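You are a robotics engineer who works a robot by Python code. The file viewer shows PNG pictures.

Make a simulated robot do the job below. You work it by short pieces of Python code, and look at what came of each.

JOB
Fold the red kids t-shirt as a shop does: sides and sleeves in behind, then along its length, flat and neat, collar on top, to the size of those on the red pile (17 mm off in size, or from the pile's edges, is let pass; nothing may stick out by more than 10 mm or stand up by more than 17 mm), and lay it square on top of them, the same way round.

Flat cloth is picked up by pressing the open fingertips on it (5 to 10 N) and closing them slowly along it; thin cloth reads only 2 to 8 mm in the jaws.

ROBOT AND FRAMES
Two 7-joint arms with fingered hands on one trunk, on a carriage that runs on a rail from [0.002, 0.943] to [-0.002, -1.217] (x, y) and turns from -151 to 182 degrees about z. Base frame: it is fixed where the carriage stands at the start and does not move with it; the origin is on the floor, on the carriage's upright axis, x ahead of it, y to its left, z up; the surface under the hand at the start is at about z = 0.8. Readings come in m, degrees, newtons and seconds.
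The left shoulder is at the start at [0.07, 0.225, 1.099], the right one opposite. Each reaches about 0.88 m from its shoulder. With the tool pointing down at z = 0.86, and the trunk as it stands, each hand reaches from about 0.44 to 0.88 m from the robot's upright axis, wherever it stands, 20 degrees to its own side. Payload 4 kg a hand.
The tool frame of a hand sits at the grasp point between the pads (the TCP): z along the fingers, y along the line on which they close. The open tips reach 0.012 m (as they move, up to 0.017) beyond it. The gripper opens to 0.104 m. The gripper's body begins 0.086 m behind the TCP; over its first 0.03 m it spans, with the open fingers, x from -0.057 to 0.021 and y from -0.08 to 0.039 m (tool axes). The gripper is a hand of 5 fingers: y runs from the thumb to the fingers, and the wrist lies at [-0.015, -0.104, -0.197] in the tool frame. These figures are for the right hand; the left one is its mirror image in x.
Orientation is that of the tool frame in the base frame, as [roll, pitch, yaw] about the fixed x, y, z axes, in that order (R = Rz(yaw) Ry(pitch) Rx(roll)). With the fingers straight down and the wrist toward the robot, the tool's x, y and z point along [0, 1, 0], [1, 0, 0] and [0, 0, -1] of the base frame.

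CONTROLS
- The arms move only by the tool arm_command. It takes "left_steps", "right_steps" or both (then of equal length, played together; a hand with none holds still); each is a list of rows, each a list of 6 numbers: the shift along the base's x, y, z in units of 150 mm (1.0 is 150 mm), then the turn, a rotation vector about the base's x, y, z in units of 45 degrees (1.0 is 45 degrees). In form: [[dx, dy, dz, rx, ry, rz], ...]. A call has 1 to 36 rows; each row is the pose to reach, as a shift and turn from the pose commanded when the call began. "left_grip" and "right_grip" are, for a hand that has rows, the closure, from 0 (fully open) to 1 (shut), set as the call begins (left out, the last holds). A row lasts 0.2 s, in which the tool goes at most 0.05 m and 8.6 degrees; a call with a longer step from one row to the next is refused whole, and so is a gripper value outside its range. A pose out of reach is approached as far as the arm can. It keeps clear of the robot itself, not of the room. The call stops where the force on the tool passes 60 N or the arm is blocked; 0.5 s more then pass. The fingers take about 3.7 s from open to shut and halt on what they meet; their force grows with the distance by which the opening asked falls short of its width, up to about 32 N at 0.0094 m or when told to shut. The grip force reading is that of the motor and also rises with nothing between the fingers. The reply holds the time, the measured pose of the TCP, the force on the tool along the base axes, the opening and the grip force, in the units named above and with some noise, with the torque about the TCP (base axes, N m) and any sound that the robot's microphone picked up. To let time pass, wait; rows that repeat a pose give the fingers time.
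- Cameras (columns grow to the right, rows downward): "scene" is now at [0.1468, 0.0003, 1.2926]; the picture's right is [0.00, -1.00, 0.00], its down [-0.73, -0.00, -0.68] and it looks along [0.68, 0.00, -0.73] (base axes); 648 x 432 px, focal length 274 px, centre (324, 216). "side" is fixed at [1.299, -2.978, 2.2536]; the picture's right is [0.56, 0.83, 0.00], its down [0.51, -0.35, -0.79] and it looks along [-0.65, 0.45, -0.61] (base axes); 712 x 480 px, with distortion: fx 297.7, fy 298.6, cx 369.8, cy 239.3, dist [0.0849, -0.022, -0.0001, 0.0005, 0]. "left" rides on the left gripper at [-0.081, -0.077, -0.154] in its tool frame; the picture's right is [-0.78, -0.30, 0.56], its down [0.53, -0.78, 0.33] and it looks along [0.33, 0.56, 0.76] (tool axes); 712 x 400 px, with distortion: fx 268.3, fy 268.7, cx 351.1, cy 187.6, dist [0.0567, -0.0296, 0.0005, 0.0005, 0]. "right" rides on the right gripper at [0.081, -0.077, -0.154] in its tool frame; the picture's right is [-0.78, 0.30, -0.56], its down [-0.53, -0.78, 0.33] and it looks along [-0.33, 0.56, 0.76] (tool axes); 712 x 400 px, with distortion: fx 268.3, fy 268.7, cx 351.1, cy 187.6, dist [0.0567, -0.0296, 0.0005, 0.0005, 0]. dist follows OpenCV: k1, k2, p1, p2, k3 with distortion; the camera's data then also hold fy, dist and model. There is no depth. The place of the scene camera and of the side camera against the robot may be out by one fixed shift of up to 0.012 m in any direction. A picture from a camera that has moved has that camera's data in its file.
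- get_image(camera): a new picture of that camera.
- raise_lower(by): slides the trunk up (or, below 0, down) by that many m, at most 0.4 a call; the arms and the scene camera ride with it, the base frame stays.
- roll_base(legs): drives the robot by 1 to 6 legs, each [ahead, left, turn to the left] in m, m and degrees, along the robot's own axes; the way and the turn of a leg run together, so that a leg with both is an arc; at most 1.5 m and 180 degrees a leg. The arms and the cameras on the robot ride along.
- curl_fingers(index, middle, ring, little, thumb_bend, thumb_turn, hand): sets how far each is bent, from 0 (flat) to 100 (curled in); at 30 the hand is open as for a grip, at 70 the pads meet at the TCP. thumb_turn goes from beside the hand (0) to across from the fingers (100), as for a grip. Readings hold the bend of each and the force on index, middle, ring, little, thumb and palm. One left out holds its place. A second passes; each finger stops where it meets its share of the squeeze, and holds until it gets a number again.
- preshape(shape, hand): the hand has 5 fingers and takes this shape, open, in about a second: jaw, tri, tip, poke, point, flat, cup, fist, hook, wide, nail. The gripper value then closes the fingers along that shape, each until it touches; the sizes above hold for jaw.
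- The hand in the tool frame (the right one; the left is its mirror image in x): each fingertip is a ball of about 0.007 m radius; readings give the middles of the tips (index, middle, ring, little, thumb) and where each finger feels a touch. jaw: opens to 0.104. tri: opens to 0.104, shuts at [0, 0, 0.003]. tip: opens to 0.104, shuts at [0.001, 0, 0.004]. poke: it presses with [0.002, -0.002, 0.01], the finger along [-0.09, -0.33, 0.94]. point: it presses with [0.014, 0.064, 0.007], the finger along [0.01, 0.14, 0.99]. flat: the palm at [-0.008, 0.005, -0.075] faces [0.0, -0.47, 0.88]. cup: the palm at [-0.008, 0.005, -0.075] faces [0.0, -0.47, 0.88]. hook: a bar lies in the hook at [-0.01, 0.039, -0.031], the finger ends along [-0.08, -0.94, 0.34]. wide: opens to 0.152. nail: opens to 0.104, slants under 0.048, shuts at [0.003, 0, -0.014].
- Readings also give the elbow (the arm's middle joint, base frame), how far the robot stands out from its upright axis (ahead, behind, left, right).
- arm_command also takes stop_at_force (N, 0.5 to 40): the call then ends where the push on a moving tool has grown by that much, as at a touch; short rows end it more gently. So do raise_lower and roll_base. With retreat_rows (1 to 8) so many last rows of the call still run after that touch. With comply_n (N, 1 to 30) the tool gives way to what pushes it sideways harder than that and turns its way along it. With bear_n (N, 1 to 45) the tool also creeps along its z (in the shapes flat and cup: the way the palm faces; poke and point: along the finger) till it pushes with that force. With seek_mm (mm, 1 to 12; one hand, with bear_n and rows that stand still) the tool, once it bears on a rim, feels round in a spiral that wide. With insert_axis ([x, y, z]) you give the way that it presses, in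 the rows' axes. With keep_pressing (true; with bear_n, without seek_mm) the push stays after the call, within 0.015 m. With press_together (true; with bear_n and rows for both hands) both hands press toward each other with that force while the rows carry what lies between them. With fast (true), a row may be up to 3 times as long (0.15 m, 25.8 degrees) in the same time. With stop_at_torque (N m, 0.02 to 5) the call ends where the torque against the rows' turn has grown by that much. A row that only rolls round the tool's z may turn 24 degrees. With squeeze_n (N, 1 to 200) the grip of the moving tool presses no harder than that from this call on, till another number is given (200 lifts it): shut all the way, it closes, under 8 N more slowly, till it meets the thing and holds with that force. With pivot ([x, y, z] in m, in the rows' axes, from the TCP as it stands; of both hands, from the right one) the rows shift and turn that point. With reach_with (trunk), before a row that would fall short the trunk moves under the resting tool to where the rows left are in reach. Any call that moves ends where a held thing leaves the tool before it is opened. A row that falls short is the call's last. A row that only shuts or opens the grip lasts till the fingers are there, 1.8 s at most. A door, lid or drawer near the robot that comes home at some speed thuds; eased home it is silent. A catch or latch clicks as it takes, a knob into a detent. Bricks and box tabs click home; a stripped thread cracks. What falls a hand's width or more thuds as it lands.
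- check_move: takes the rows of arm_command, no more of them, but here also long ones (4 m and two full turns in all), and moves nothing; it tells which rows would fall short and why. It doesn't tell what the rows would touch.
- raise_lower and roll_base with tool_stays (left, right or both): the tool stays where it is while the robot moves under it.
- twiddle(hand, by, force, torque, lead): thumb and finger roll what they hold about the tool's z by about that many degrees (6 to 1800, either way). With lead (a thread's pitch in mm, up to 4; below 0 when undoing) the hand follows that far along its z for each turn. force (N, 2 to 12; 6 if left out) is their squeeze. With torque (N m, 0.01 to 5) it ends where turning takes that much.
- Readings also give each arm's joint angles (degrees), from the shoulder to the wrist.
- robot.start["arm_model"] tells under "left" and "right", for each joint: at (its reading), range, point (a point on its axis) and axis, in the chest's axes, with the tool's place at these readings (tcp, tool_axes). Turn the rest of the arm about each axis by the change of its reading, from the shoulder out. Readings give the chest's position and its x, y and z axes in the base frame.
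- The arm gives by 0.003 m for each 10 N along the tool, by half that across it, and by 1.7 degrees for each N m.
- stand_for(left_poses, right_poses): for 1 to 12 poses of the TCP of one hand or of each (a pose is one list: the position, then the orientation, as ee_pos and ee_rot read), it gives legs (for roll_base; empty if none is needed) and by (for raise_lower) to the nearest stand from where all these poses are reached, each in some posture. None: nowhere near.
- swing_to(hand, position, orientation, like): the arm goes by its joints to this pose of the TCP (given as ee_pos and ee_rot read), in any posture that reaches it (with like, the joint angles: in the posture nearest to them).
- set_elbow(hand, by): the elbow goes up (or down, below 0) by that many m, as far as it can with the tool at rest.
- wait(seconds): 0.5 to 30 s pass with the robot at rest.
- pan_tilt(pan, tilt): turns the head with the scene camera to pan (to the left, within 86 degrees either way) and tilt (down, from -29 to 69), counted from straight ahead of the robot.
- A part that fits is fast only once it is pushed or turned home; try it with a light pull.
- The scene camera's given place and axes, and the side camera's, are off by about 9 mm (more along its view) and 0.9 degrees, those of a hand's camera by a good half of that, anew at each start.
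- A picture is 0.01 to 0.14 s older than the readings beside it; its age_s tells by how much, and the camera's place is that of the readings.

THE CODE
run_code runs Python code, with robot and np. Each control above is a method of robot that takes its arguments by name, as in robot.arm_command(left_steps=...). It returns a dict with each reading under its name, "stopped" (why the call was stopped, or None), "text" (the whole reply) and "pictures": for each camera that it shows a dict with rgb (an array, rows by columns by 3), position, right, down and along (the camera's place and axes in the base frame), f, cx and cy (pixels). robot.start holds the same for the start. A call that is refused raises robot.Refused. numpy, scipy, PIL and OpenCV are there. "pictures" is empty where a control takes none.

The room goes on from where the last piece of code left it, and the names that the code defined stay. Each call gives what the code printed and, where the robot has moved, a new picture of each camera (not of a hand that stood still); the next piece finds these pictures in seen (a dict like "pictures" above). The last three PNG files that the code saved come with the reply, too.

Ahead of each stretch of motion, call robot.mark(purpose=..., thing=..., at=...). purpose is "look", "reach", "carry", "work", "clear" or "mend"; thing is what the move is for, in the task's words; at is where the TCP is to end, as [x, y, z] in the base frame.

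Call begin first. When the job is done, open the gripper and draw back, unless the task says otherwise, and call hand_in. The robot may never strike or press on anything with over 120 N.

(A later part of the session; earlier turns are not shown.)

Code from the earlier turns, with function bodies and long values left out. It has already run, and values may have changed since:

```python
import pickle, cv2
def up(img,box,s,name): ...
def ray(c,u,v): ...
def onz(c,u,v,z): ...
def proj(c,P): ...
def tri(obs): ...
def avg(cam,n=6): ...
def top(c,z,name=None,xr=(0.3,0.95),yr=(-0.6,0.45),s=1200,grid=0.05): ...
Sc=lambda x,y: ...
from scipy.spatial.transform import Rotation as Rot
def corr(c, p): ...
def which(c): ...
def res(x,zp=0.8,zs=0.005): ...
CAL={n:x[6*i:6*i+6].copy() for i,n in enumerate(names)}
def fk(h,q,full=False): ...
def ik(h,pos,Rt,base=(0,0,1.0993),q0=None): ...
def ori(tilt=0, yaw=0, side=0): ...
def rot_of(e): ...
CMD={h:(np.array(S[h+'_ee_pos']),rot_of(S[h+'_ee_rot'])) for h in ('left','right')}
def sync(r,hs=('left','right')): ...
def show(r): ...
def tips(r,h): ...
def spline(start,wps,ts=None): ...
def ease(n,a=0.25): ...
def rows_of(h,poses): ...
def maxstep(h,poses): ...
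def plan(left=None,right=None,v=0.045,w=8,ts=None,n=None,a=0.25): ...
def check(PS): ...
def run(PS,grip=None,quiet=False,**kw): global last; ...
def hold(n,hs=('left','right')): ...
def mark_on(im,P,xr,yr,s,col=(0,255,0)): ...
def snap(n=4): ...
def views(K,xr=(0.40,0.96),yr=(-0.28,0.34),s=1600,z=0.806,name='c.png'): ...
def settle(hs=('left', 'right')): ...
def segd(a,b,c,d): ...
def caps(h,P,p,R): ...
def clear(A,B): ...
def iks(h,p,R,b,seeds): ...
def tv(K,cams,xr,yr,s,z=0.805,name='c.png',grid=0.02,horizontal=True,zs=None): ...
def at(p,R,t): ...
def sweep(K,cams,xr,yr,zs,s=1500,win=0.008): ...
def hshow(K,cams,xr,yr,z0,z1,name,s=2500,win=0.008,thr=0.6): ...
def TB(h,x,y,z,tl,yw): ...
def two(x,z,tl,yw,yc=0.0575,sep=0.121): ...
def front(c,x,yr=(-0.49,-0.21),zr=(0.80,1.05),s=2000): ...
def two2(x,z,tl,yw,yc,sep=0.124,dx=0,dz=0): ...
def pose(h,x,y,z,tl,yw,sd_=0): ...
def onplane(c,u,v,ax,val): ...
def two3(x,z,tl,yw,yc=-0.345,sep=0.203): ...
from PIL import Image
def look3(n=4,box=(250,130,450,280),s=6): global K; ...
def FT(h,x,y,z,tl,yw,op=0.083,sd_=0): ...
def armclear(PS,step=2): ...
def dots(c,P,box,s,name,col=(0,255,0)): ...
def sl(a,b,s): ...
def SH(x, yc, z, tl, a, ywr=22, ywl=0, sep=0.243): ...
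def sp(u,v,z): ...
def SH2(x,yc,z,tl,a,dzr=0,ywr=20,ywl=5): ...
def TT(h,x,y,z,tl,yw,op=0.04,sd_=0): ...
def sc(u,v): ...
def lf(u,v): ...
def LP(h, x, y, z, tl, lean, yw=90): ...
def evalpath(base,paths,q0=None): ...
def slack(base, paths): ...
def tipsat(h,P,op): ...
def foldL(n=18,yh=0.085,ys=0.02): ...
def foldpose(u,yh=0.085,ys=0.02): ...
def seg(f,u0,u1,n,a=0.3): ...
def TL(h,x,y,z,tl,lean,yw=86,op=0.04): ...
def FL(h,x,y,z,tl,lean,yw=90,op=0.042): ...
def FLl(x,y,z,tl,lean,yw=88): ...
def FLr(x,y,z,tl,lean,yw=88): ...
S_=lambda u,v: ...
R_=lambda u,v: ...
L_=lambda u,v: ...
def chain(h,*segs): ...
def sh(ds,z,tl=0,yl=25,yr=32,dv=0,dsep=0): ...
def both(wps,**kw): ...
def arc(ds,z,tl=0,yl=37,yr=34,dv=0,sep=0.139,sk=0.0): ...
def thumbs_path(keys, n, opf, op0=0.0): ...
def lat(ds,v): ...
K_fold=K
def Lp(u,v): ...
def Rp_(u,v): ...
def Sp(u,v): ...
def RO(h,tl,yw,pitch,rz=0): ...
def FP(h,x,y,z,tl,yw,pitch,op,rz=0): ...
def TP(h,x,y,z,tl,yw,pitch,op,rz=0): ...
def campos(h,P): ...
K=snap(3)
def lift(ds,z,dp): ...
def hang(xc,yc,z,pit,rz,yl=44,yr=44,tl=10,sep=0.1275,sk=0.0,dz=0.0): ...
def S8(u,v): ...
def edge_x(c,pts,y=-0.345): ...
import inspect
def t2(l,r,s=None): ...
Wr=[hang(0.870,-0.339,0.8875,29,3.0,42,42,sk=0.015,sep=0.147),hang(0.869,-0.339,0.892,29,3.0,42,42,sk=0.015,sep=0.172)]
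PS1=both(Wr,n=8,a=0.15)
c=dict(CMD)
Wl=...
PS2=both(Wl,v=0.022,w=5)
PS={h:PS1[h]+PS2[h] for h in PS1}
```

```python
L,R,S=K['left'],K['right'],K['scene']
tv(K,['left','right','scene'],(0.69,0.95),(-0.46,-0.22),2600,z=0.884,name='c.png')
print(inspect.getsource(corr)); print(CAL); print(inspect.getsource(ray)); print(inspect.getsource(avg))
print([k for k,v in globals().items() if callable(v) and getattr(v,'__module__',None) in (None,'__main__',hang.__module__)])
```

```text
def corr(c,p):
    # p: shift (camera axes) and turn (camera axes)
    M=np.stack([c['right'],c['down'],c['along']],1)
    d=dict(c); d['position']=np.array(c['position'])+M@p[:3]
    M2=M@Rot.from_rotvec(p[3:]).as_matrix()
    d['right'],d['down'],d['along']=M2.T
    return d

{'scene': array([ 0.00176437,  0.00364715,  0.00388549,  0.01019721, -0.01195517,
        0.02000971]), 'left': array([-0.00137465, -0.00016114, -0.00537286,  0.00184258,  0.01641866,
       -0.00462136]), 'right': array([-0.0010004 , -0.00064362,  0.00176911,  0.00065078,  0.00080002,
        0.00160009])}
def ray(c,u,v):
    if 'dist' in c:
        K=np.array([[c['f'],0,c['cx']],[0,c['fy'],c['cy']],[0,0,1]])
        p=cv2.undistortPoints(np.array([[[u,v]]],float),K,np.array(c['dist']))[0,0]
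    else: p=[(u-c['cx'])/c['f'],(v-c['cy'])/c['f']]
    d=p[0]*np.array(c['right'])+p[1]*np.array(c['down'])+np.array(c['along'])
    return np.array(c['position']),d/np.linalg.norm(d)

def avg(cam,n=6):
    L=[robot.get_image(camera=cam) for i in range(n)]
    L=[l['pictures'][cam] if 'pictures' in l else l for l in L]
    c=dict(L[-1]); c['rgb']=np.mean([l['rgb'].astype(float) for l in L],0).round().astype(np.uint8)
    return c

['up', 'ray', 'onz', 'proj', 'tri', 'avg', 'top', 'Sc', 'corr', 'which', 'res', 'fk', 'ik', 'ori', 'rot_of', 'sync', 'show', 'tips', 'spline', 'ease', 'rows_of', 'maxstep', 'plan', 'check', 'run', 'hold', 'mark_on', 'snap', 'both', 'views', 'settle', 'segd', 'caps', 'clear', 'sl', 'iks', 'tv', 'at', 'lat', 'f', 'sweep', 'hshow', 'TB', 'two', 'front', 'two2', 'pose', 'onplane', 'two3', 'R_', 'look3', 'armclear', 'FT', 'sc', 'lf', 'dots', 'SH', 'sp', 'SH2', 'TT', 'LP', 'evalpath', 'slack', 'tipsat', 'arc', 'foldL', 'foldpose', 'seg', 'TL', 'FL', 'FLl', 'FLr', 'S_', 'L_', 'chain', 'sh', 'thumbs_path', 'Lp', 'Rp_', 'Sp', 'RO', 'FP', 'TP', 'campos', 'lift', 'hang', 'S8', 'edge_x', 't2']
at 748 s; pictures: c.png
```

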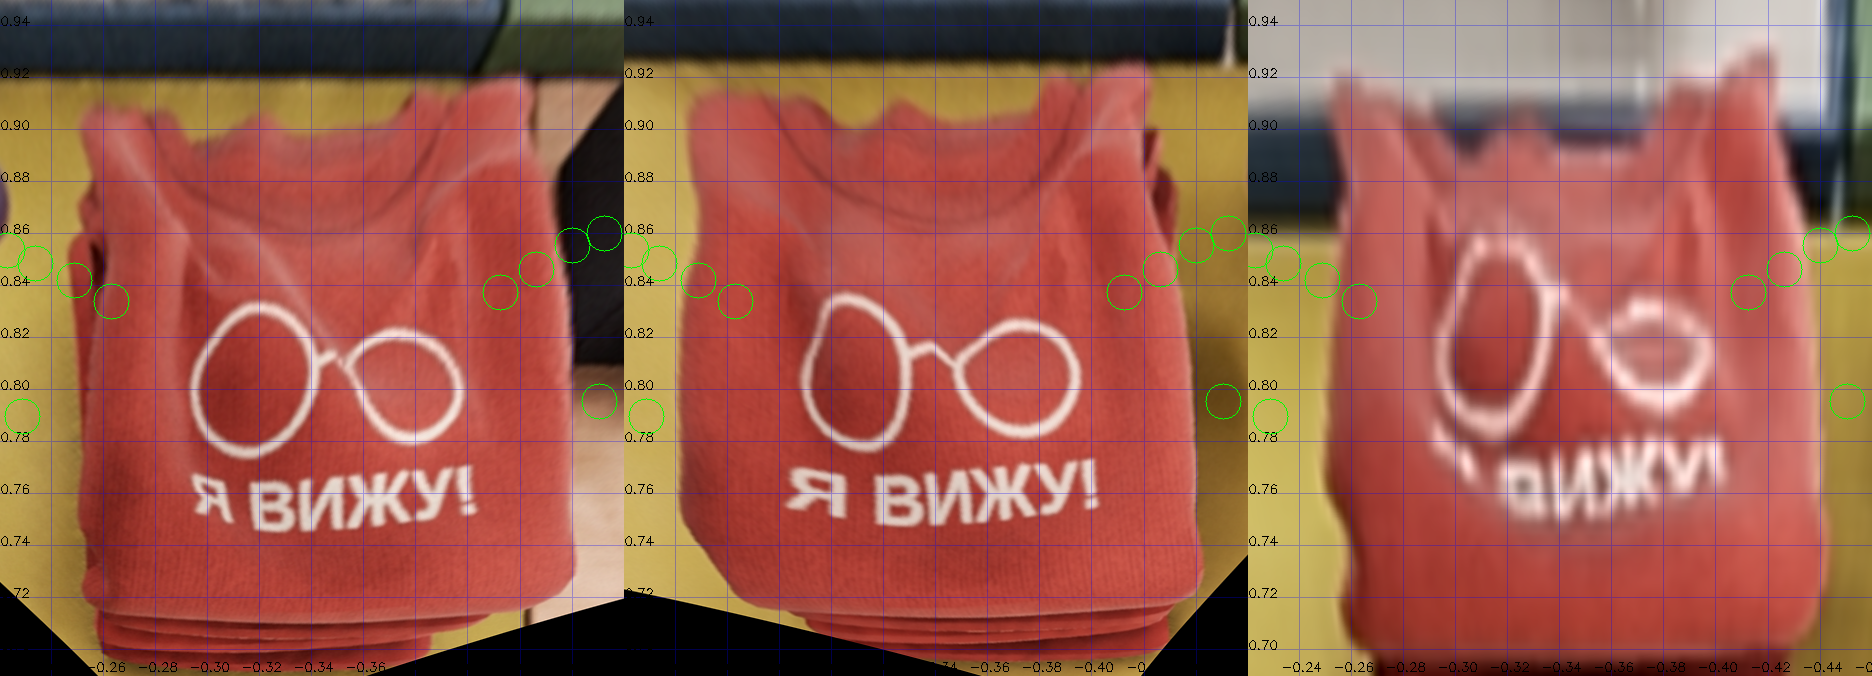

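```python
def shifted(K,d,roll=0.0):
    K2=dict(K)
    for h,m in (('left',1),('right',-1)):
        c=dict(K[h]); c['position']=np.array(c['position'])+m*np.array(d)/2
        Rr=Rot.from_euler('y',-m*roll/2,degrees=True)
        for a in ('right','down','along'): c[a]=Rr.apply(c[a])
        K2[h]=c
    return K2
def fitK(K,xr=(0.725,0.90),yr=(-0.425,-0.265),z0=0.862,z1=0.915):
    best=None
    for ro in (0,0.25,0.5,0.75):
        for dx in np.arange(-0.002,0.0041,0.001):
            Z,Q=sweep(shifted(K,(dx,0,0),ro),['right','left'],xr,yr,np.arange(z0,z1,0.0015),1500,0.008)
            s=Q.mean()
            if best is None or s>best[0]: best=(s,dx,ro)
    print('fit',best); return shifted(K,(best[1],0,0),best[2])
K2=fitK(K)
Z,Q=hshow(K2,['right','left'],(0.69,0.95),(-0.46,-0.22),0.85,0.915,'h.png',s=3000,win=0.009,thr=0.5)
```

```text
fit (np.float32(0.8336711), np.float64(-0.001), 0.75)
at 748 s; pictures: h.png
```

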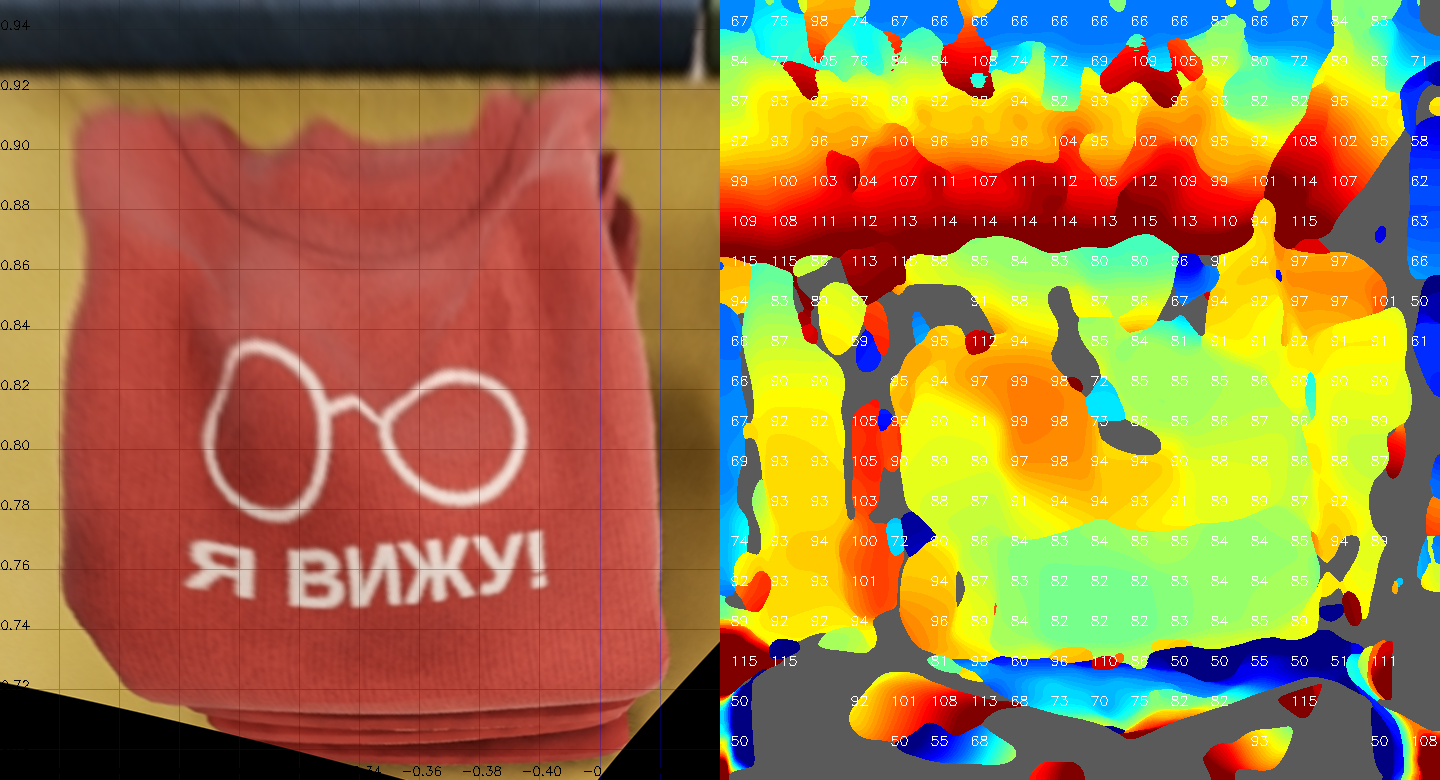

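```python
from scipy import ndimage as ndi
def redmask(rgb):
    a=rgb.astype(float); r,g,b=a[...,0],a[...,1],a[...,2]
    m=(r>1.55*g)&(r>1.45*b)&(r>70)&(np.abs(g-b)<0.16*r)
    m=ndi.binary_opening(m,iterations=1)
    lab,n=ndi.label(m)
    if n==0: return m
    k=np.argmax(ndi.sum(m,lab,range(1,n+1)))+1
    return ndi.binary_fill_holes(ndi.binary_closing(lab==k,iterations=2))
def costvol(K,cams,xr,yr,zs,s,win,lo=0.0006,hi=0.003):
    sig=win*s/2;C=[];V=[];pre={}
    for n in cams:
        g=np.log(K[n]['rgb'].astype(np.float32).sum(2)+30); m=ndi.binary_erosion(redmask(K[n]['rgb']),iterations=1).astype(np.float32)
        pre[n]=(g,m)
    G=lambda a,sg=sig:cv2.GaussianBlur(a,(0,0),sg)
    for z in zs:
        F=[];M=[]
        for n in cams:
            c=dict(K[n]);c['rgb']=pre[n][0];im=top(c,z,xr=xr,yr=yr,s=s,grid=0)
            c['rgb']=pre[n][1];m=(top(c,z,xr=xr,yr=yr,s=s,grid=0)>0.5).astype(np.float32)
            f=(G(im*m,s*lo)/(G(m,s*lo)+1e-6)-G(im*m,s*hi)/(G(m,s*hi)+1e-6))*m
            f=f/np.sqrt(G(f*f,s*0.002)+2e-5)
            F.append(f);M.append(m)
        m=M[0]*M[1]
        sc=G(F[0]*F[1]*m)/np.sqrt(G(F[0]**2*m)*G(F[1]**2*m)+1e-6)
        C.append(np.where(m>0,sc,0.0));V.append(m)
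    return np.array(C),np.array(V)
def sgm(C,p1=0.05,p2=1.2):
    D=(1-C).transpose(1,2,0); nz=D.shape[2]; ii=np.arange(nz); Pm=np.minimum(p1*np.abs(ii[:,None]-ii[None,:])**1.5,p2)
    T=np.zeros_like(D)
    for tr in (0,1):
        A=D.transpose(1,0,2) if tr else D; O=np.zeros_like(A)
        for rev in (0,1):
            prev=None
            for i in (range(A.shape[0])[::-1] if rev else range(A.shape[0])):
                cur=A[i].copy()
                if prev is not None: cur+=(prev[:,None,:]+Pm[None]).min(2)-prev.min(1,keepdims=True)
                O[i]+=cur;prev=cur
        T+=O.transpose(1,0,2) if tr else O
    return T.argmin(2)
def hmap(K,name='h.png',xr=(0.70,0.945),yr=(-0.46,-0.225),z0=0.860,z1=0.916,s=2400,win=0.006,cams=('right','left'),ref=0.857):
    zs=np.arange(z0,z1,0.001); C,V=costvol(K,cams,xr,yr,zs,s,win)
    d=4; Cs=C[:,d//2::d,d//2::d]; Vs=V[:,d//2::d,d//2::d]
    I=sgm(Cs,0.08,2.0); Z=zs[I]; Q=np.take_along_axis(Cs,I[None],0)[0]; ok=np.take_along_axis(Vs,I[None],0)[0]>0
    u=6; Zu=cv2.resize(Z,None,fx=u,fy=u,interpolation=cv2.INTER_LINEAR); Qu=cv2.resize(Q.astype(np.float32),None,fx=u,fy=u); su=s/d*u
    col=cv2.applyColorMap((np.clip((Zu-z0)/(z1-z0),0,1)*255).astype(np.uint8),cv2.COLORMAP_JET)[...,::-1].copy()
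    col[Qu<0.3]=(col[Qu<0.3]*0.35+80).astype(np.uint8)
    X=xr[1]-(np.arange(Zu.shape[0])+.5)/su;Y=yr[1]-(np.arange(Zu.shape[1])+.5)/su
    P=np.stack([*np.meshgrid(X,Y,indexing='ij'),Zu],-1)
    ims=[cv2.remap(K[n]['rgb'],*[proj(K[n],P).astype(np.float32)[...,i] for i in (0,1)],cv2.INTER_CUBIC) for n in cams]
    im=(ims[0]//2+ims[1]//2)
    for a in (im,col):
        for x in np.arange(np.ceil(xr[0]/.02)*.02,xr[1],.02):
            r=int((xr[1]-x)*su);cv2.line(a,(0,r),(12,r),(0,0,0),1);cv2.putText(a,'%.2f'%x,(0,r-2),0,.45,(0,0,0),1)
        for y in np.arange(np.ceil(yr[0]/.02)*.02,yr[1],.02):
            r=int((yr[1]-y)*su);cv2.line(a,(r,a.shape[0]-30),(r,a.shape[0]-18),(0,0,0),1);cv2.putText(a,'%.2f'%y,(r-22,a.shape[0]-5),0,.45,(0,0,0),1)
    for i in range(18,Zu.shape[0],36):
        for j in range(54,Zu.shape[1],36):
            if Qu[i,j]>=0.3: cv2.putText(col,'%d'%round((Zu[i,j]-ref)*1000),(j-10,i+5),0,.45,(0,0,0),1)
    Image.fromarray(np.hstack([im,col])).save(name)
    return Z,Q
def fitK(K,xr=(0.725,0.91),yr=(-0.43,-0.26),z0=0.865,z1=0.91,ros=(0,0.3,0.6,0.9),dxs=np.arange(-0.003,0.0031,0.001)):
    best=None
    for ro in ros:
        for dx in dxs:
            C,V=costvol(shifted(K,(dx,0,0),ro),['right','left'],xr,yr,np.arange(z0,z1,0.0015),1400,0.008)
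            s=C.max(0).mean()
            if best is None or s>best[0]: best=(s,dx,ro)
    print('fit',best); return shifted(K,(best[1],0,0),best[2])
K2=fitK(K)
Z,Q=hmap(K2)
```

```text
fit (np.float32(0.62762463), np.float64(0.0), 0.6)
at 748 s; pictures: h.png
```

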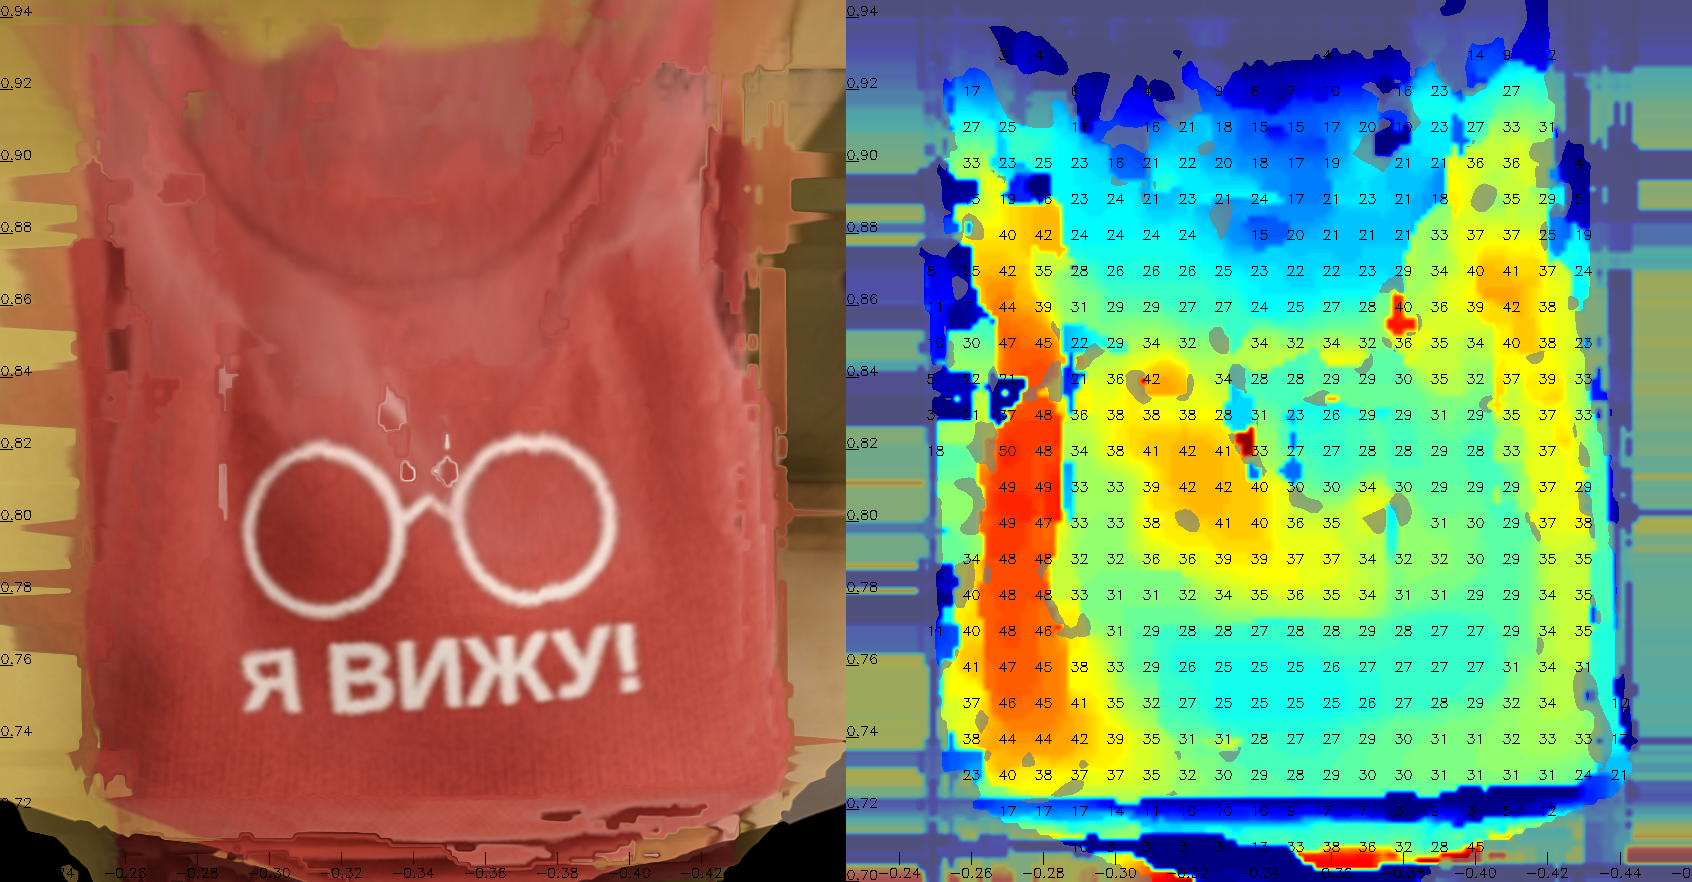

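```python
Kp1=K2
import os
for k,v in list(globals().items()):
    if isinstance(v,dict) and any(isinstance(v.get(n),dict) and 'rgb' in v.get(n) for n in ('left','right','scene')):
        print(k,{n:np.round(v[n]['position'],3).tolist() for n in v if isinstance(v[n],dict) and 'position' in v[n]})
print(sorted(os.listdir('.'))[:80])
```

```text
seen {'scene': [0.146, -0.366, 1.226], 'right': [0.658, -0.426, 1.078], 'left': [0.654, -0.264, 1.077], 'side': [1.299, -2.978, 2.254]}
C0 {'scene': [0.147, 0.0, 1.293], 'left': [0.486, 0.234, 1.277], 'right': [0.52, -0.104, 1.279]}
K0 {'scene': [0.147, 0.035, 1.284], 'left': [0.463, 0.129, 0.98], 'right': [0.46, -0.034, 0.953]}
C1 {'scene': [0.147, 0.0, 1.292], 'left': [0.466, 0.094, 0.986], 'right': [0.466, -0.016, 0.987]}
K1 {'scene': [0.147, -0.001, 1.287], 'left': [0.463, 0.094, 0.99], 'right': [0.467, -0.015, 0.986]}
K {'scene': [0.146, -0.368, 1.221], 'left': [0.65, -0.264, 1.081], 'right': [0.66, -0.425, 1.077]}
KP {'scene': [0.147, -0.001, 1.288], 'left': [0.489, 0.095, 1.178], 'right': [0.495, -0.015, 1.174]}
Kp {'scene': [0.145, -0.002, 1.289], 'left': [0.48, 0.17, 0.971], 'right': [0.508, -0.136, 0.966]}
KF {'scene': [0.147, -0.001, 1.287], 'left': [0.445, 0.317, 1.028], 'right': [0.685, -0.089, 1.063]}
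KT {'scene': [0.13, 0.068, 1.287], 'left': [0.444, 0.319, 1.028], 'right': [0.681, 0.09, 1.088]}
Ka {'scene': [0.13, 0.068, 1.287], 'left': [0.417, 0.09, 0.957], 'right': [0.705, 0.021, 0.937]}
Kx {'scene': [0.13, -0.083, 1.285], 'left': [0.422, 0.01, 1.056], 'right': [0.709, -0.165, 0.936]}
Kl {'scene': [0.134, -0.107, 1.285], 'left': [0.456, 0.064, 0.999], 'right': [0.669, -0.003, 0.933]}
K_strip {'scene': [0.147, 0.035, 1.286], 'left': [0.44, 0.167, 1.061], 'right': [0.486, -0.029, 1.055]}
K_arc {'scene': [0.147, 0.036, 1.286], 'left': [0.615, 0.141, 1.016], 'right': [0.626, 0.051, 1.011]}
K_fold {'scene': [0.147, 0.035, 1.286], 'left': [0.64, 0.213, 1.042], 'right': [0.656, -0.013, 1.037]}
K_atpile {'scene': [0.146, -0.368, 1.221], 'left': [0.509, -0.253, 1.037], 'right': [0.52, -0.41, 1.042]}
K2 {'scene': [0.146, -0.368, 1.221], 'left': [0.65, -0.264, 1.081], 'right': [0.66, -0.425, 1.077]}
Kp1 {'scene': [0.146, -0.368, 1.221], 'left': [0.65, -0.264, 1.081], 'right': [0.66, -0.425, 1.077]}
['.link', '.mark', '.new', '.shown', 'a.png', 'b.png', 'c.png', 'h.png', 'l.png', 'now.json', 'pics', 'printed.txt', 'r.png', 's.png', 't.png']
at 748 s; pictures: none, as the robot has not moved
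```

```python
fs=sorted(os.listdir('pics')); print(len(fs),fs[-12:])
tv(K_fold,['left','right','scene'],(0.55,0.85),(-0.04,0.24),2200,z=0.822,name='c.png')
print({k:(v if not hasattr(v,'shape') or np.size(v)<5 else v.shape) for k,v in K_fold['left'].items()})
```

```text
6940 ['993_scene.json', '993_scene.png', '993_side.json', '993_side.png', '996_scene.json', '996_scene.png', '997_scene.json', '997_scene.png', '998_scene.json', '998_scene.png', '999_scene.json', '999_scene.png']
{'position': array([0.64022512, 0.21331079, 1.04234817]), 'right': array([-0.77516927, -0.29646906, -0.55793397]), 'down': array([-0.07359159,  0.91956038, -0.38615593]), 'along': array([ 0.62738851, -0.25816328, -0.73456587]), 'f': 268.3, 'cx': 351.1, 'cy': 187.6, 'fy': 268.7, 'dist': (5,), 'model': 'radial', 'age_s': 0.027, 'rgb': (400, 712, 3)}
at 748 s; pictures: c.png
```

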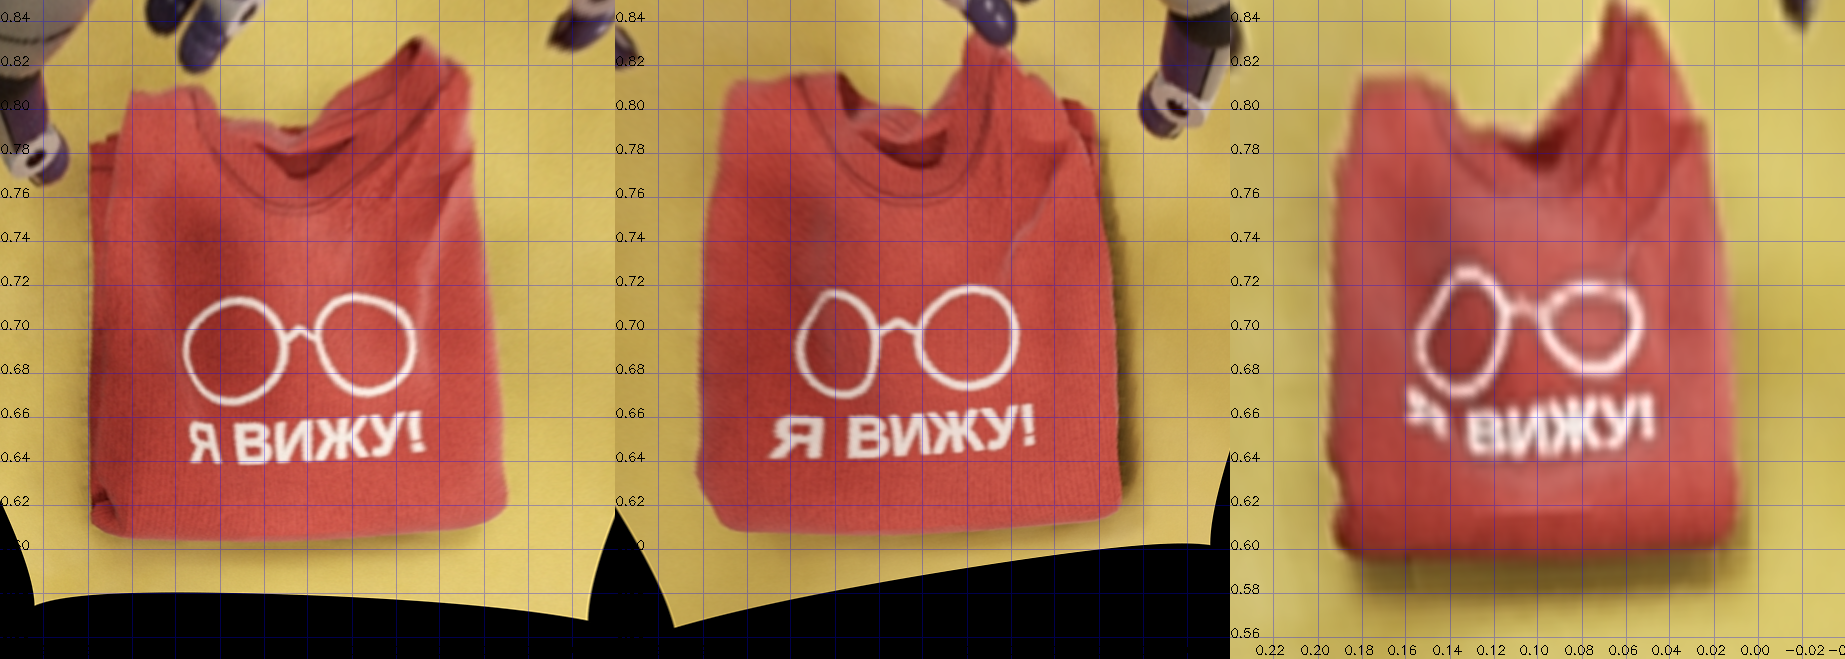

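```python
Kf2=fitK(K_fold,xr=(0.62,0.78),yr=(0.02,0.19),z0=0.81,z1=0.85,ros=(0,0.4),dxs=np.arange(0.0,0.0051,0.001))
Z,Q=hmap(Kf2,xr=(0.59,0.835),yr=(-0.01,0.225),z0=0.8055,z1=0.8615,ref=0.8025)
```

```text
fit (np.float32(0.5784135), np.float64(0.002), 0.4)
at 748 s; pictures: h.png
```

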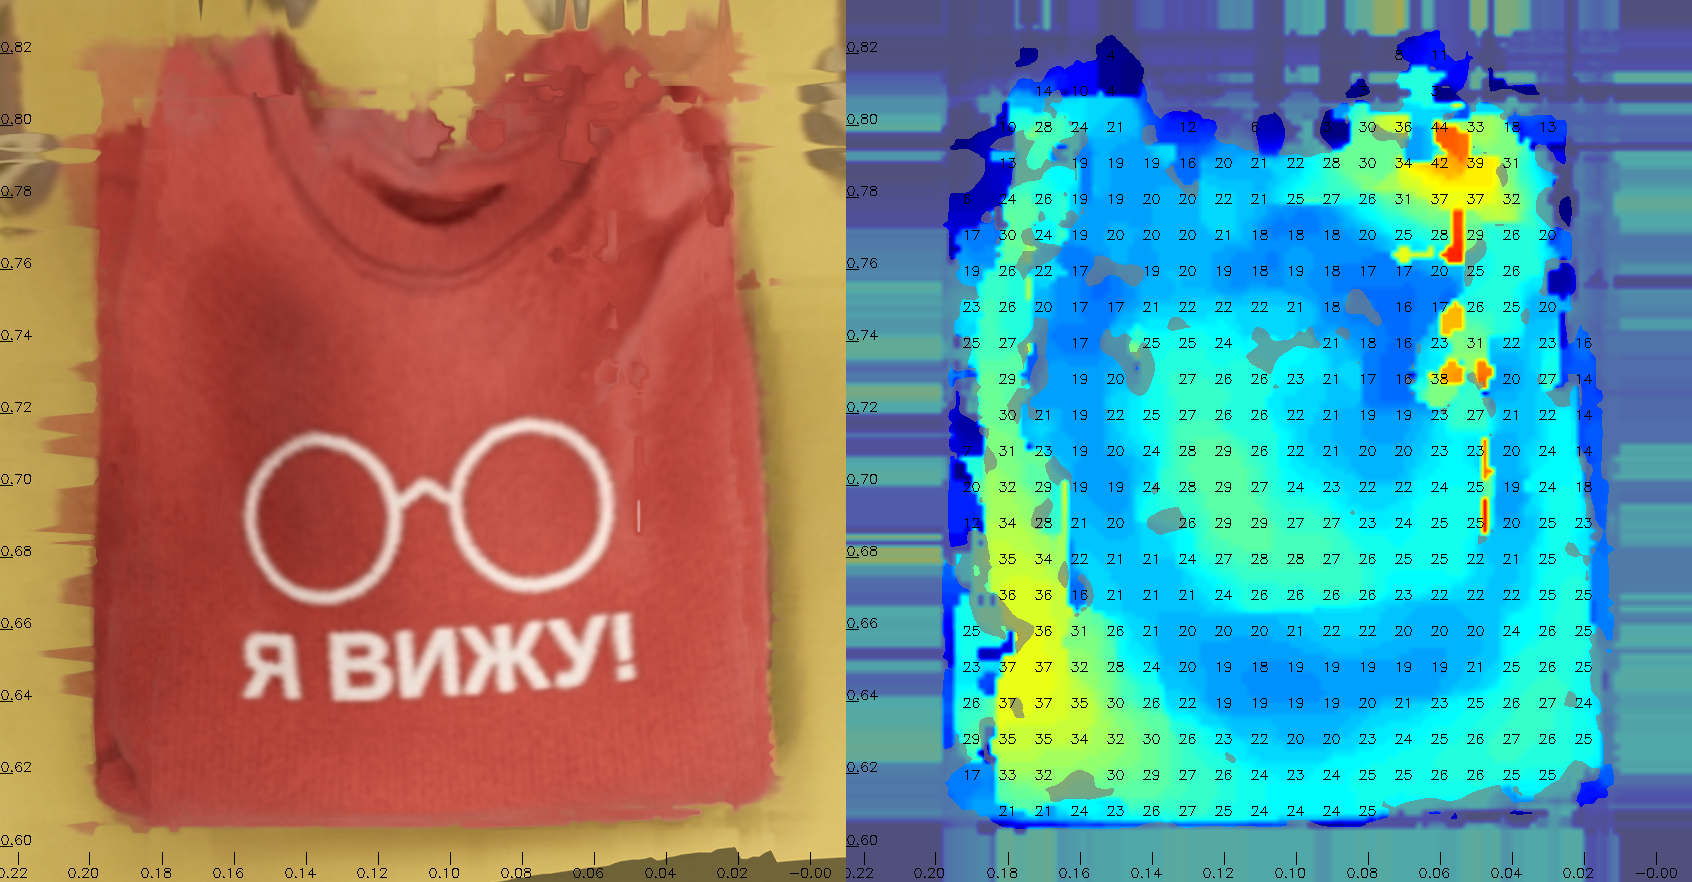

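```python
import json,re
J={}
for f_ in fs:
    if f_.endswith('.json'):
        n_,c_=f_[:-5].split('_',1)
        if c_ in ('left','right'): J[(int(n_),c_)]=json.load(open('pics/'+f_))
print(len(J), list(J.values())[0].keys())
prev={}
for (n_,c_),d in sorted(J.items()):
    p=np.array(d['position'])
    if c_ in prev and np.linalg.norm(p-prev[c_])<0.003: continue
    prev[c_]=p
    if np.linalg.norm(p-[0.82,-0.345,0.857])<0.42:
        cc={k:(np.array(v) if isinstance(v,list) else v) for k,v in d.items()}
        uv=proj(cc,np.array([0.82,-0.345,0.857]))
        print(n_,c_,p.round(3),uv.round(0))
```

```text
2038 dict_keys(['position', 'right', 'down', 'along', 'f', 'cx', 'cy', 'fy', 'dist', 'model', 'age_s'])
114 right [ 0.725 -0.016  0.938] [601. 403.]
126 right [ 0.74  -0.016  0.936] [616. 431.]
140 right [ 0.532 -0.126  1.044] [459. 156.]
151 right [ 0.507 -0.136  0.967] [574. 239.]
162 right [ 0.481 -0.152  0.979] [566. 223.]
213 right [ 0.681 -0.005  0.964] [551. 356.]
228 right [ 0.724 -0.032  0.939] [592. 391.]
243 right [ 0.743 -0.035  0.935] [610. 426.]
250 right [ 0.683 -0.089  1.063] [406. 433.]
264 right [ 0.643 -0.242  1.09 ] [268. 335.]
324 right [0.703 0.03  0.944] [ 2.71810000e+04 -7.85544131e+13]
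335 right [0.705 0.015 0.936] [ 2.71810000e+04 -6.40374193e+13]
346 right [0.704 0.03  0.934] [ 2.71810000e+04 -7.49762051e+13]
355 right [0.705 0.02  0.939] [ 2.71810000e+04 -6.82149435e+13]
364 right [ 0.695 -0.002  1.018] [ 2.7181000e+04 -3.7691872e+09]
448 right [ 0.706 -0.143  0.995] [ 27181. -12550.]
462 right [ 0.718 -0.148  0.923] [ 2.7181000e+04 -4.6994522e+07]
478 right [ 0.72  -0.159  0.932] [ 2.7181000e+04 -3.8220817e+07]
487 right [ 0.721 -0.155  0.952] [   27181. -1506673.]
498 right [ 0.707 -0.203  0.956] [27181. -2755.]
507 right [ 0.709 -0.166  0.937] [  27181. -475478.]
514 right [ 0.708 -0.151  0.937] [   27181. -3412416.]
525 right [ 0.713 -0.08   0.956] [ 2.71810000e+04 -1.99752499e+13]
538 right [ 0.707 -0.057  0.938] [ 2.71810000e+04 -2.52683781e+13]
550 right [ 0.684 -0.067  1.04 ] [27181. -1309.]
573 right [ 0.644 -0.212  1.04 ] [372. 329.]
712 right [0.674 0.021 0.995] [597. 529.]
727 right [0.655 0.015 0.979] [27181.   517.]
742 right [0.682 0.017 0.934] [27181.   207.]
849 left [ 0.703 -0.308  1.15 ] [27181.   157.]
855 right [ 0.703 -0.362  1.152] [27181.   207.]
874 left [ 0.664 -0.319  1.101] [547. 346.]
878 right [ 0.664 -0.374  1.101] [152. 345.]
925 left [ 0.626 -0.305  1.074] [441. 210.]
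929 right [ 0.626 -0.372  1.076] [272. 219.]
948 left [ 0.628 -0.317  1.039] [372. 151.]
952 right [ 0.626 -0.372  1.041] [331. 153.]
973 left [ 0.647 -0.202  1.116] [460. 169.]
978 right [ 0.646 -0.494  1.119] [240. 166.]
1000 left [ 0.682 -0.225  0.933] [573. 127.]
1004 right [ 0.681 -0.456  0.934] [143. 140.]
1013 left [ 0.714 -0.264  0.932] [580. 177.]
1015 right [ 0.714 -0.428  0.931] [119. 173.]
1023 left [ 0.698 -0.261  0.99 ] [599. 255.]
1027 right [ 0.698 -0.432  0.99 ] [102. 252.]
1044 left [ 0.47  -0.244  1.05 ] [312. 135.]
1048 right [ 0.469 -0.446  1.05 ] [390. 135.]
1986 right [0.709 0.011 0.969] [604. 320.]
1998 right [0.695 0.    0.989] [552. 325.]
2009 right [ 0.706 -0.001  0.965] [565. 364.]
2022 right [0.685 0.002 0.915] [577. 361.]
2056 right [ 0.708 -0.004  1.039] [524. 306.]
2588 right [ 0.688 -0.165  0.993] [ 27181. -27366.]
2602 left [ 0.478 -0.152  0.992] [128.  13.]
2638 right [ 0.666 -0.187  0.934] [ 2.71810000e+04 -5.44333724e+12]
2651 right [ 0.692 -0.145  0.897] [ 2.71810000e+04 -4.78179695e+12]
2666 right [ 0.678 -0.05   0.947] [ 2.71810000e+04 -4.21975053e+09]
2702 right [ 0.669 -0.004  0.935] [   27181. -5135031.]
2809 right [0.675 0.023 0.937] [ 2.71810000e+04 -2.81407946e+08]
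2823 right [0.672 0.    0.921] [ 2.71810000e+04 -6.30973721e+13]
2839 right [0.718 0.058 0.897] [ 2.71810000e+04 -8.38075741e+13]
3049 right [ 0.656 -0.014  1.039] [27181. -1660.]
3066 right [0.66  0.018 0.981] [27181. -2974.]
3079 right [ 0.644 -0.004  0.954] [ 27181. -30688.]
3090 right [0.642 0.005 0.949] [  27181. -166711.]
3101 right [0.627 0.004 0.972] [ 27181. -19839.]
3132 left [ 0.514 -0.254  1.035] [451. 217.]
3137 right [ 0.519 -0.411  1.043] [257. 255.]
3150 left [ 0.578 -0.279  1.057] [495. 239.]
3155 right [ 0.597 -0.428  1.069] [192. 253.]
3168 left [ 0.655 -0.277  0.982] [493. 201.]
3173 right [ 0.677 -0.422  0.989] [190. 216.]
3184 left [ 0.678 -0.277  0.942] [459. 165.]
3188 right [ 0.699 -0.422  0.944] [227. 172.]
3201 left [ 0.676 -0.255  0.949] [480. 141.]
3205 right [ 0.699 -0.444  0.951] [209. 145.]
3217 left [ 0.654 -0.264  1.077] [499. 198.]
3223 right [ 0.658 -0.426  1.078] [211. 210.]
at 748 s; pictures: none, as the robot has not moved
```

```python
def load(n0,cam):
    d0=J[(n0,cam)];ims=[]
    for (n_,c_),d in sorted(J.items()):
        if c_==cam and n0<=n_<n0+30 and np.linalg.norm(np.array(d['position'])-d0['position'])<0.0006:
            ims.append(np.array(Image.open('pics/%d_%s.png'%(n_,cam)).convert('RGB')).astype(float)); dl=d
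    c={k:(np.array(v) if isinstance(v,list) else v) for k,v in dl.items()}; c['rgb']=np.mean(ims,0).round().astype(np.uint8)
    print(n0,cam,len(ims)); return corr(c,CAL[cam])
rows=[]
for a,b in [(849,855),(874,878),(925,929),(1044,1048)]:
    rows.append(np.hstack([load(a,'left')['rgb'],load(b,'right')['rgb']]))
Image.fromarray(np.vstack(rows)).save('c.png')
Image.fromarray(np.hstack([load(264,'right')['rgb'],load(573,'right')['rgb']])).save('b.png')
```

```text
849 left 7
855 right 7
874 left 11
878 right 11
925 left 5
929 right 5
1044 left 5
1048 right 5
264 right 5
573 right 5
at 748 s; pictures: c.png, b.png
```

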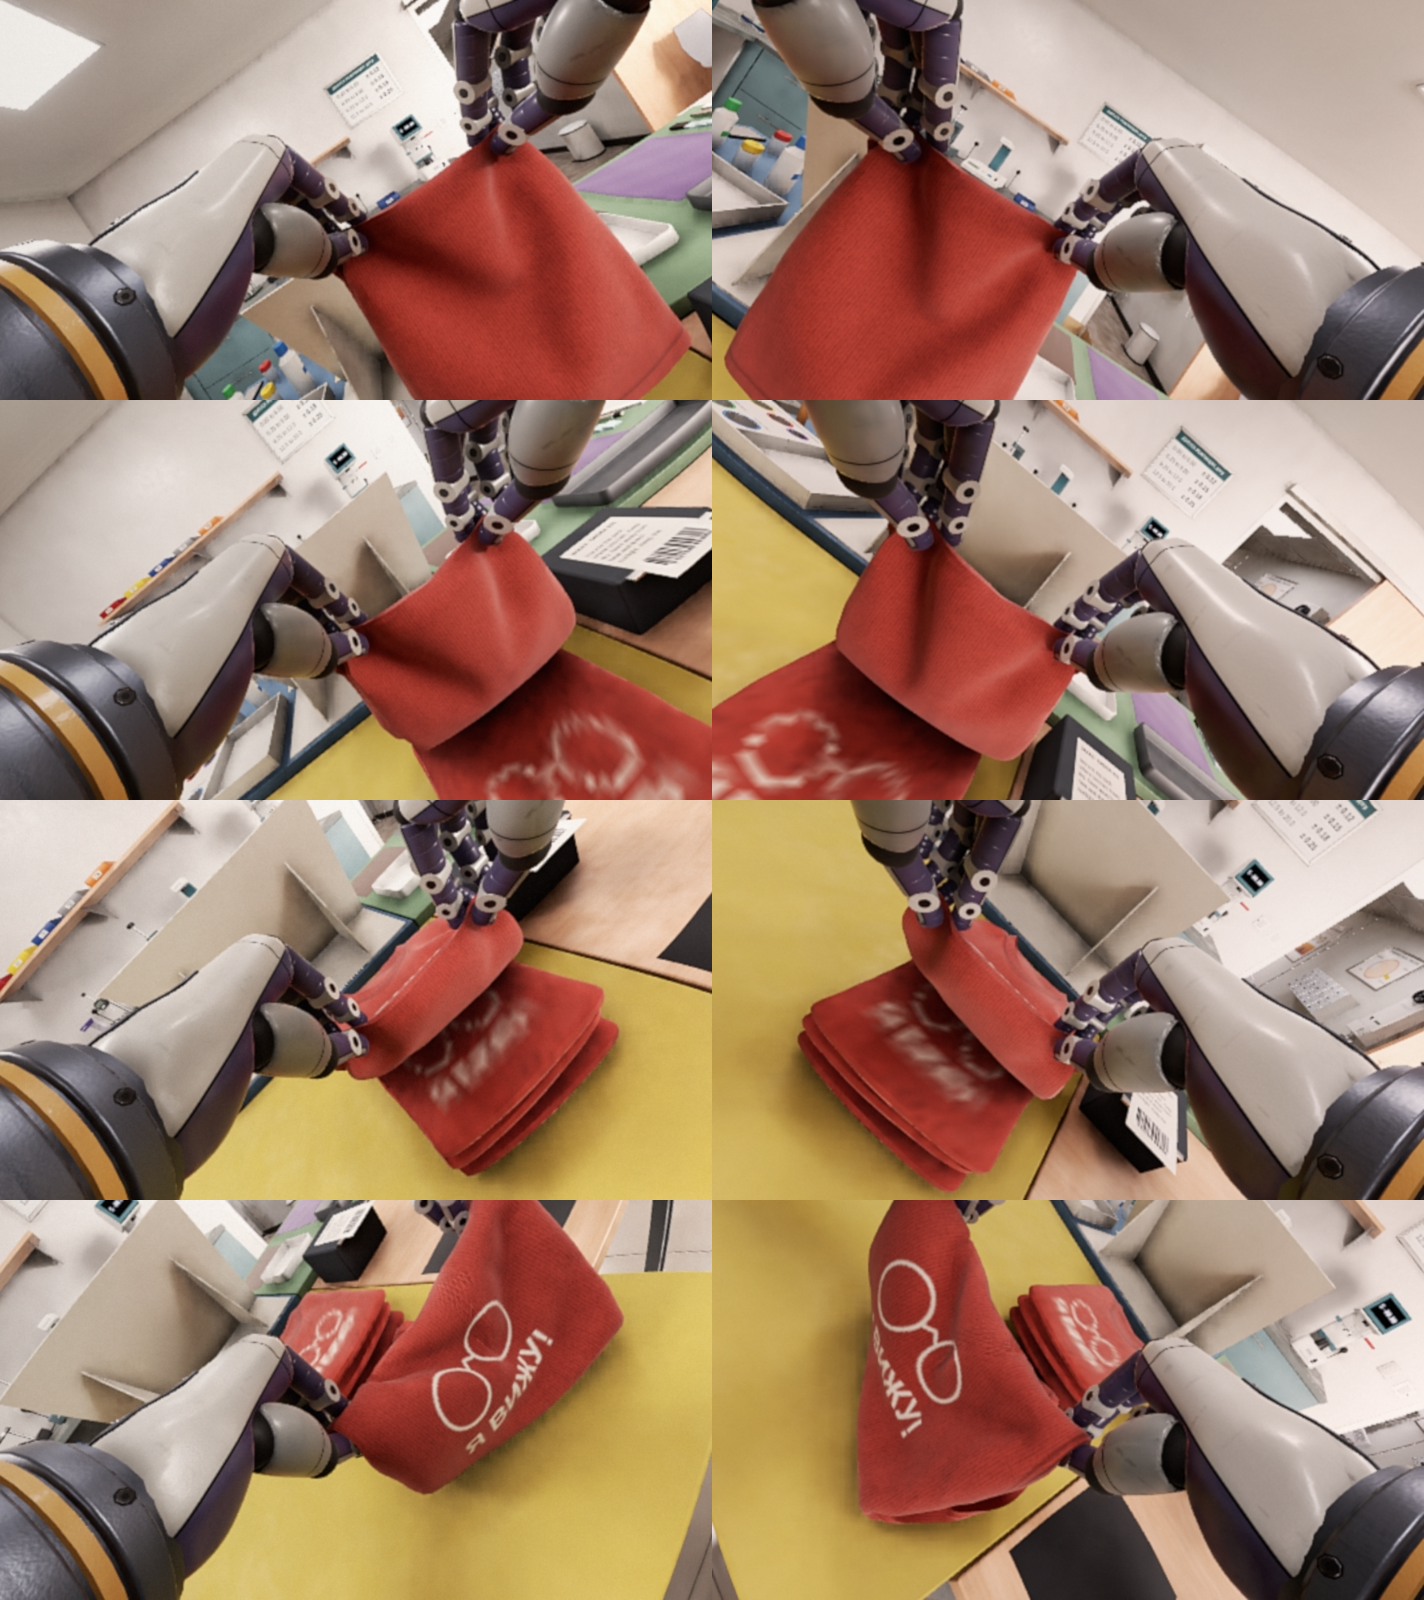

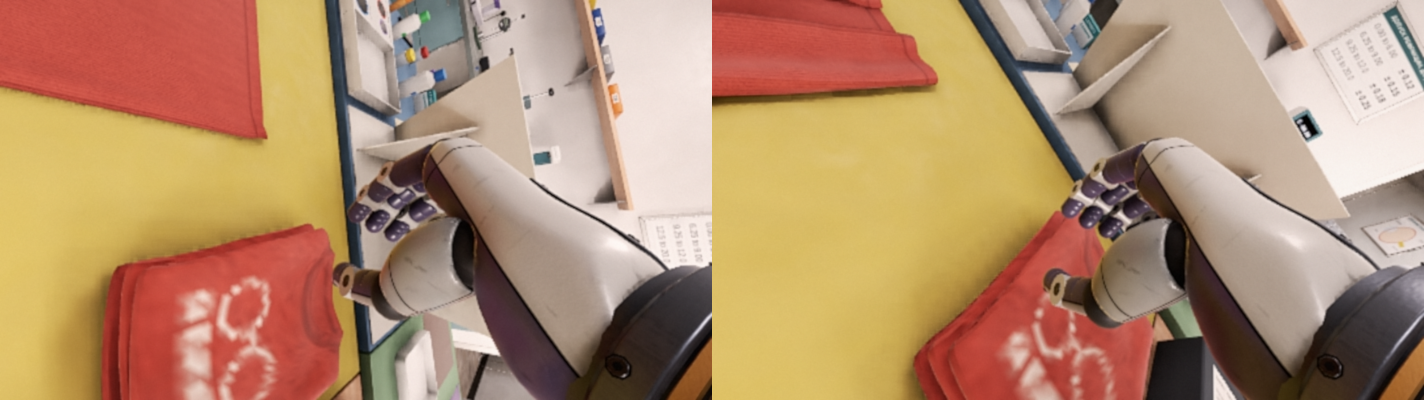

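```python
KA={'left':load(925,'left'),'right':load(929,'right')}
KB={'left':load(264,'right'),'right':load(929,'right')}
for nm,KK in (('a.png',KA),('b.png',KB)):
    zs=np.arange(0.835,0.885,0.001)
    C,V=costvol(KK,('right','left'),(0.70,0.945),(-0.46,-0.225),zs,1200,0.02,lo=0.001,hi=0.006)
    Z=zs[C.argmax(0)];Q=C.max(0)
    print(nm)
    for x in np.arange(0.90,0.72,-0.015):
        i=int((0.945-x)*1200); print('%.3f'%x,' '.join(('%4d'%round((Z[i,int((-0.225-y)*1200)]-0.8)*1000) if Q[i,int((-0.225-y)*1200)]>0.7 else '   .') for y in np.arange(-0.27,-0.43,-0.015)))
ims=[top(c,0.858,xr=(0.69,0.95),yr=(-0.46,-0.22),s=2400,grid=0.02) for c in (KA['left'],KA['right'],KB['left'])]
Image.fromarray(np.hstack(ims)).save('c.png')
```

```text
925 left 5
929 right 5
264 right 5
929 right 5
a.png
0.900    .    .    .    .    .    .    .    .    .    .    .
0.885    .    .    .    .    .    .    .    .    .    .    .
0.870    .    .    .    .    .    .    .    .    .    .    .
0.855    .    .    .    .    .    .    .    .    .    .    .
0.840    .    .    .    .    .    .    .    .    .    .    .
0.825    .    .    .    .    .    .    .    .    .    .    .
0.810    .    .    .    .    .    .    .    .    .    .    .
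0.795    .    .    .    .    .    .    .    .    .    .    .
0.780   50   53   50   49   40   43   45   45   48   49   53
0.765   55   55   51   50   48   47   47   47   49   50   50
0.750   56   55   51   50   49   47   47   48   50   51   48
0.735   54   55   53   51   51   49   48   48   48   46   46
0.720    .   35   53   52   52   50   48   46   45   35    .
b.png
0.900    .    .    .    .    .    .    .    .    .    .    .
0.885    .    .    .    .    .    .    .    .    .    .    .
0.870    .    .    .    .    .    .    .    .    .    .    .
0.855    .    .    .    .    .    .    .    .    .    .    .
0.840    .    .    .    .    .    .    .    .    .    .    .
0.825    .    .    .    .    .    .    .    .    .    .    .
0.810    .    .    .    .    .    .    .    .    .    .    .
0.795    .    .    .    .    .    .    .    .    .    .    .
0.780    .   59   58   54   53   54    .    .    .    .    .
0.765   60   60   58    .    .    .    .    .    .    .    .
0.750   59   60   59    .    .    .    .    .    .    .    .
0.735    .   59   59   58    .    .    .    .    .    .    .
0.720    .    .    .    .    .    .    .    .    .    .    .
at 748 s; pictures: c.png
```

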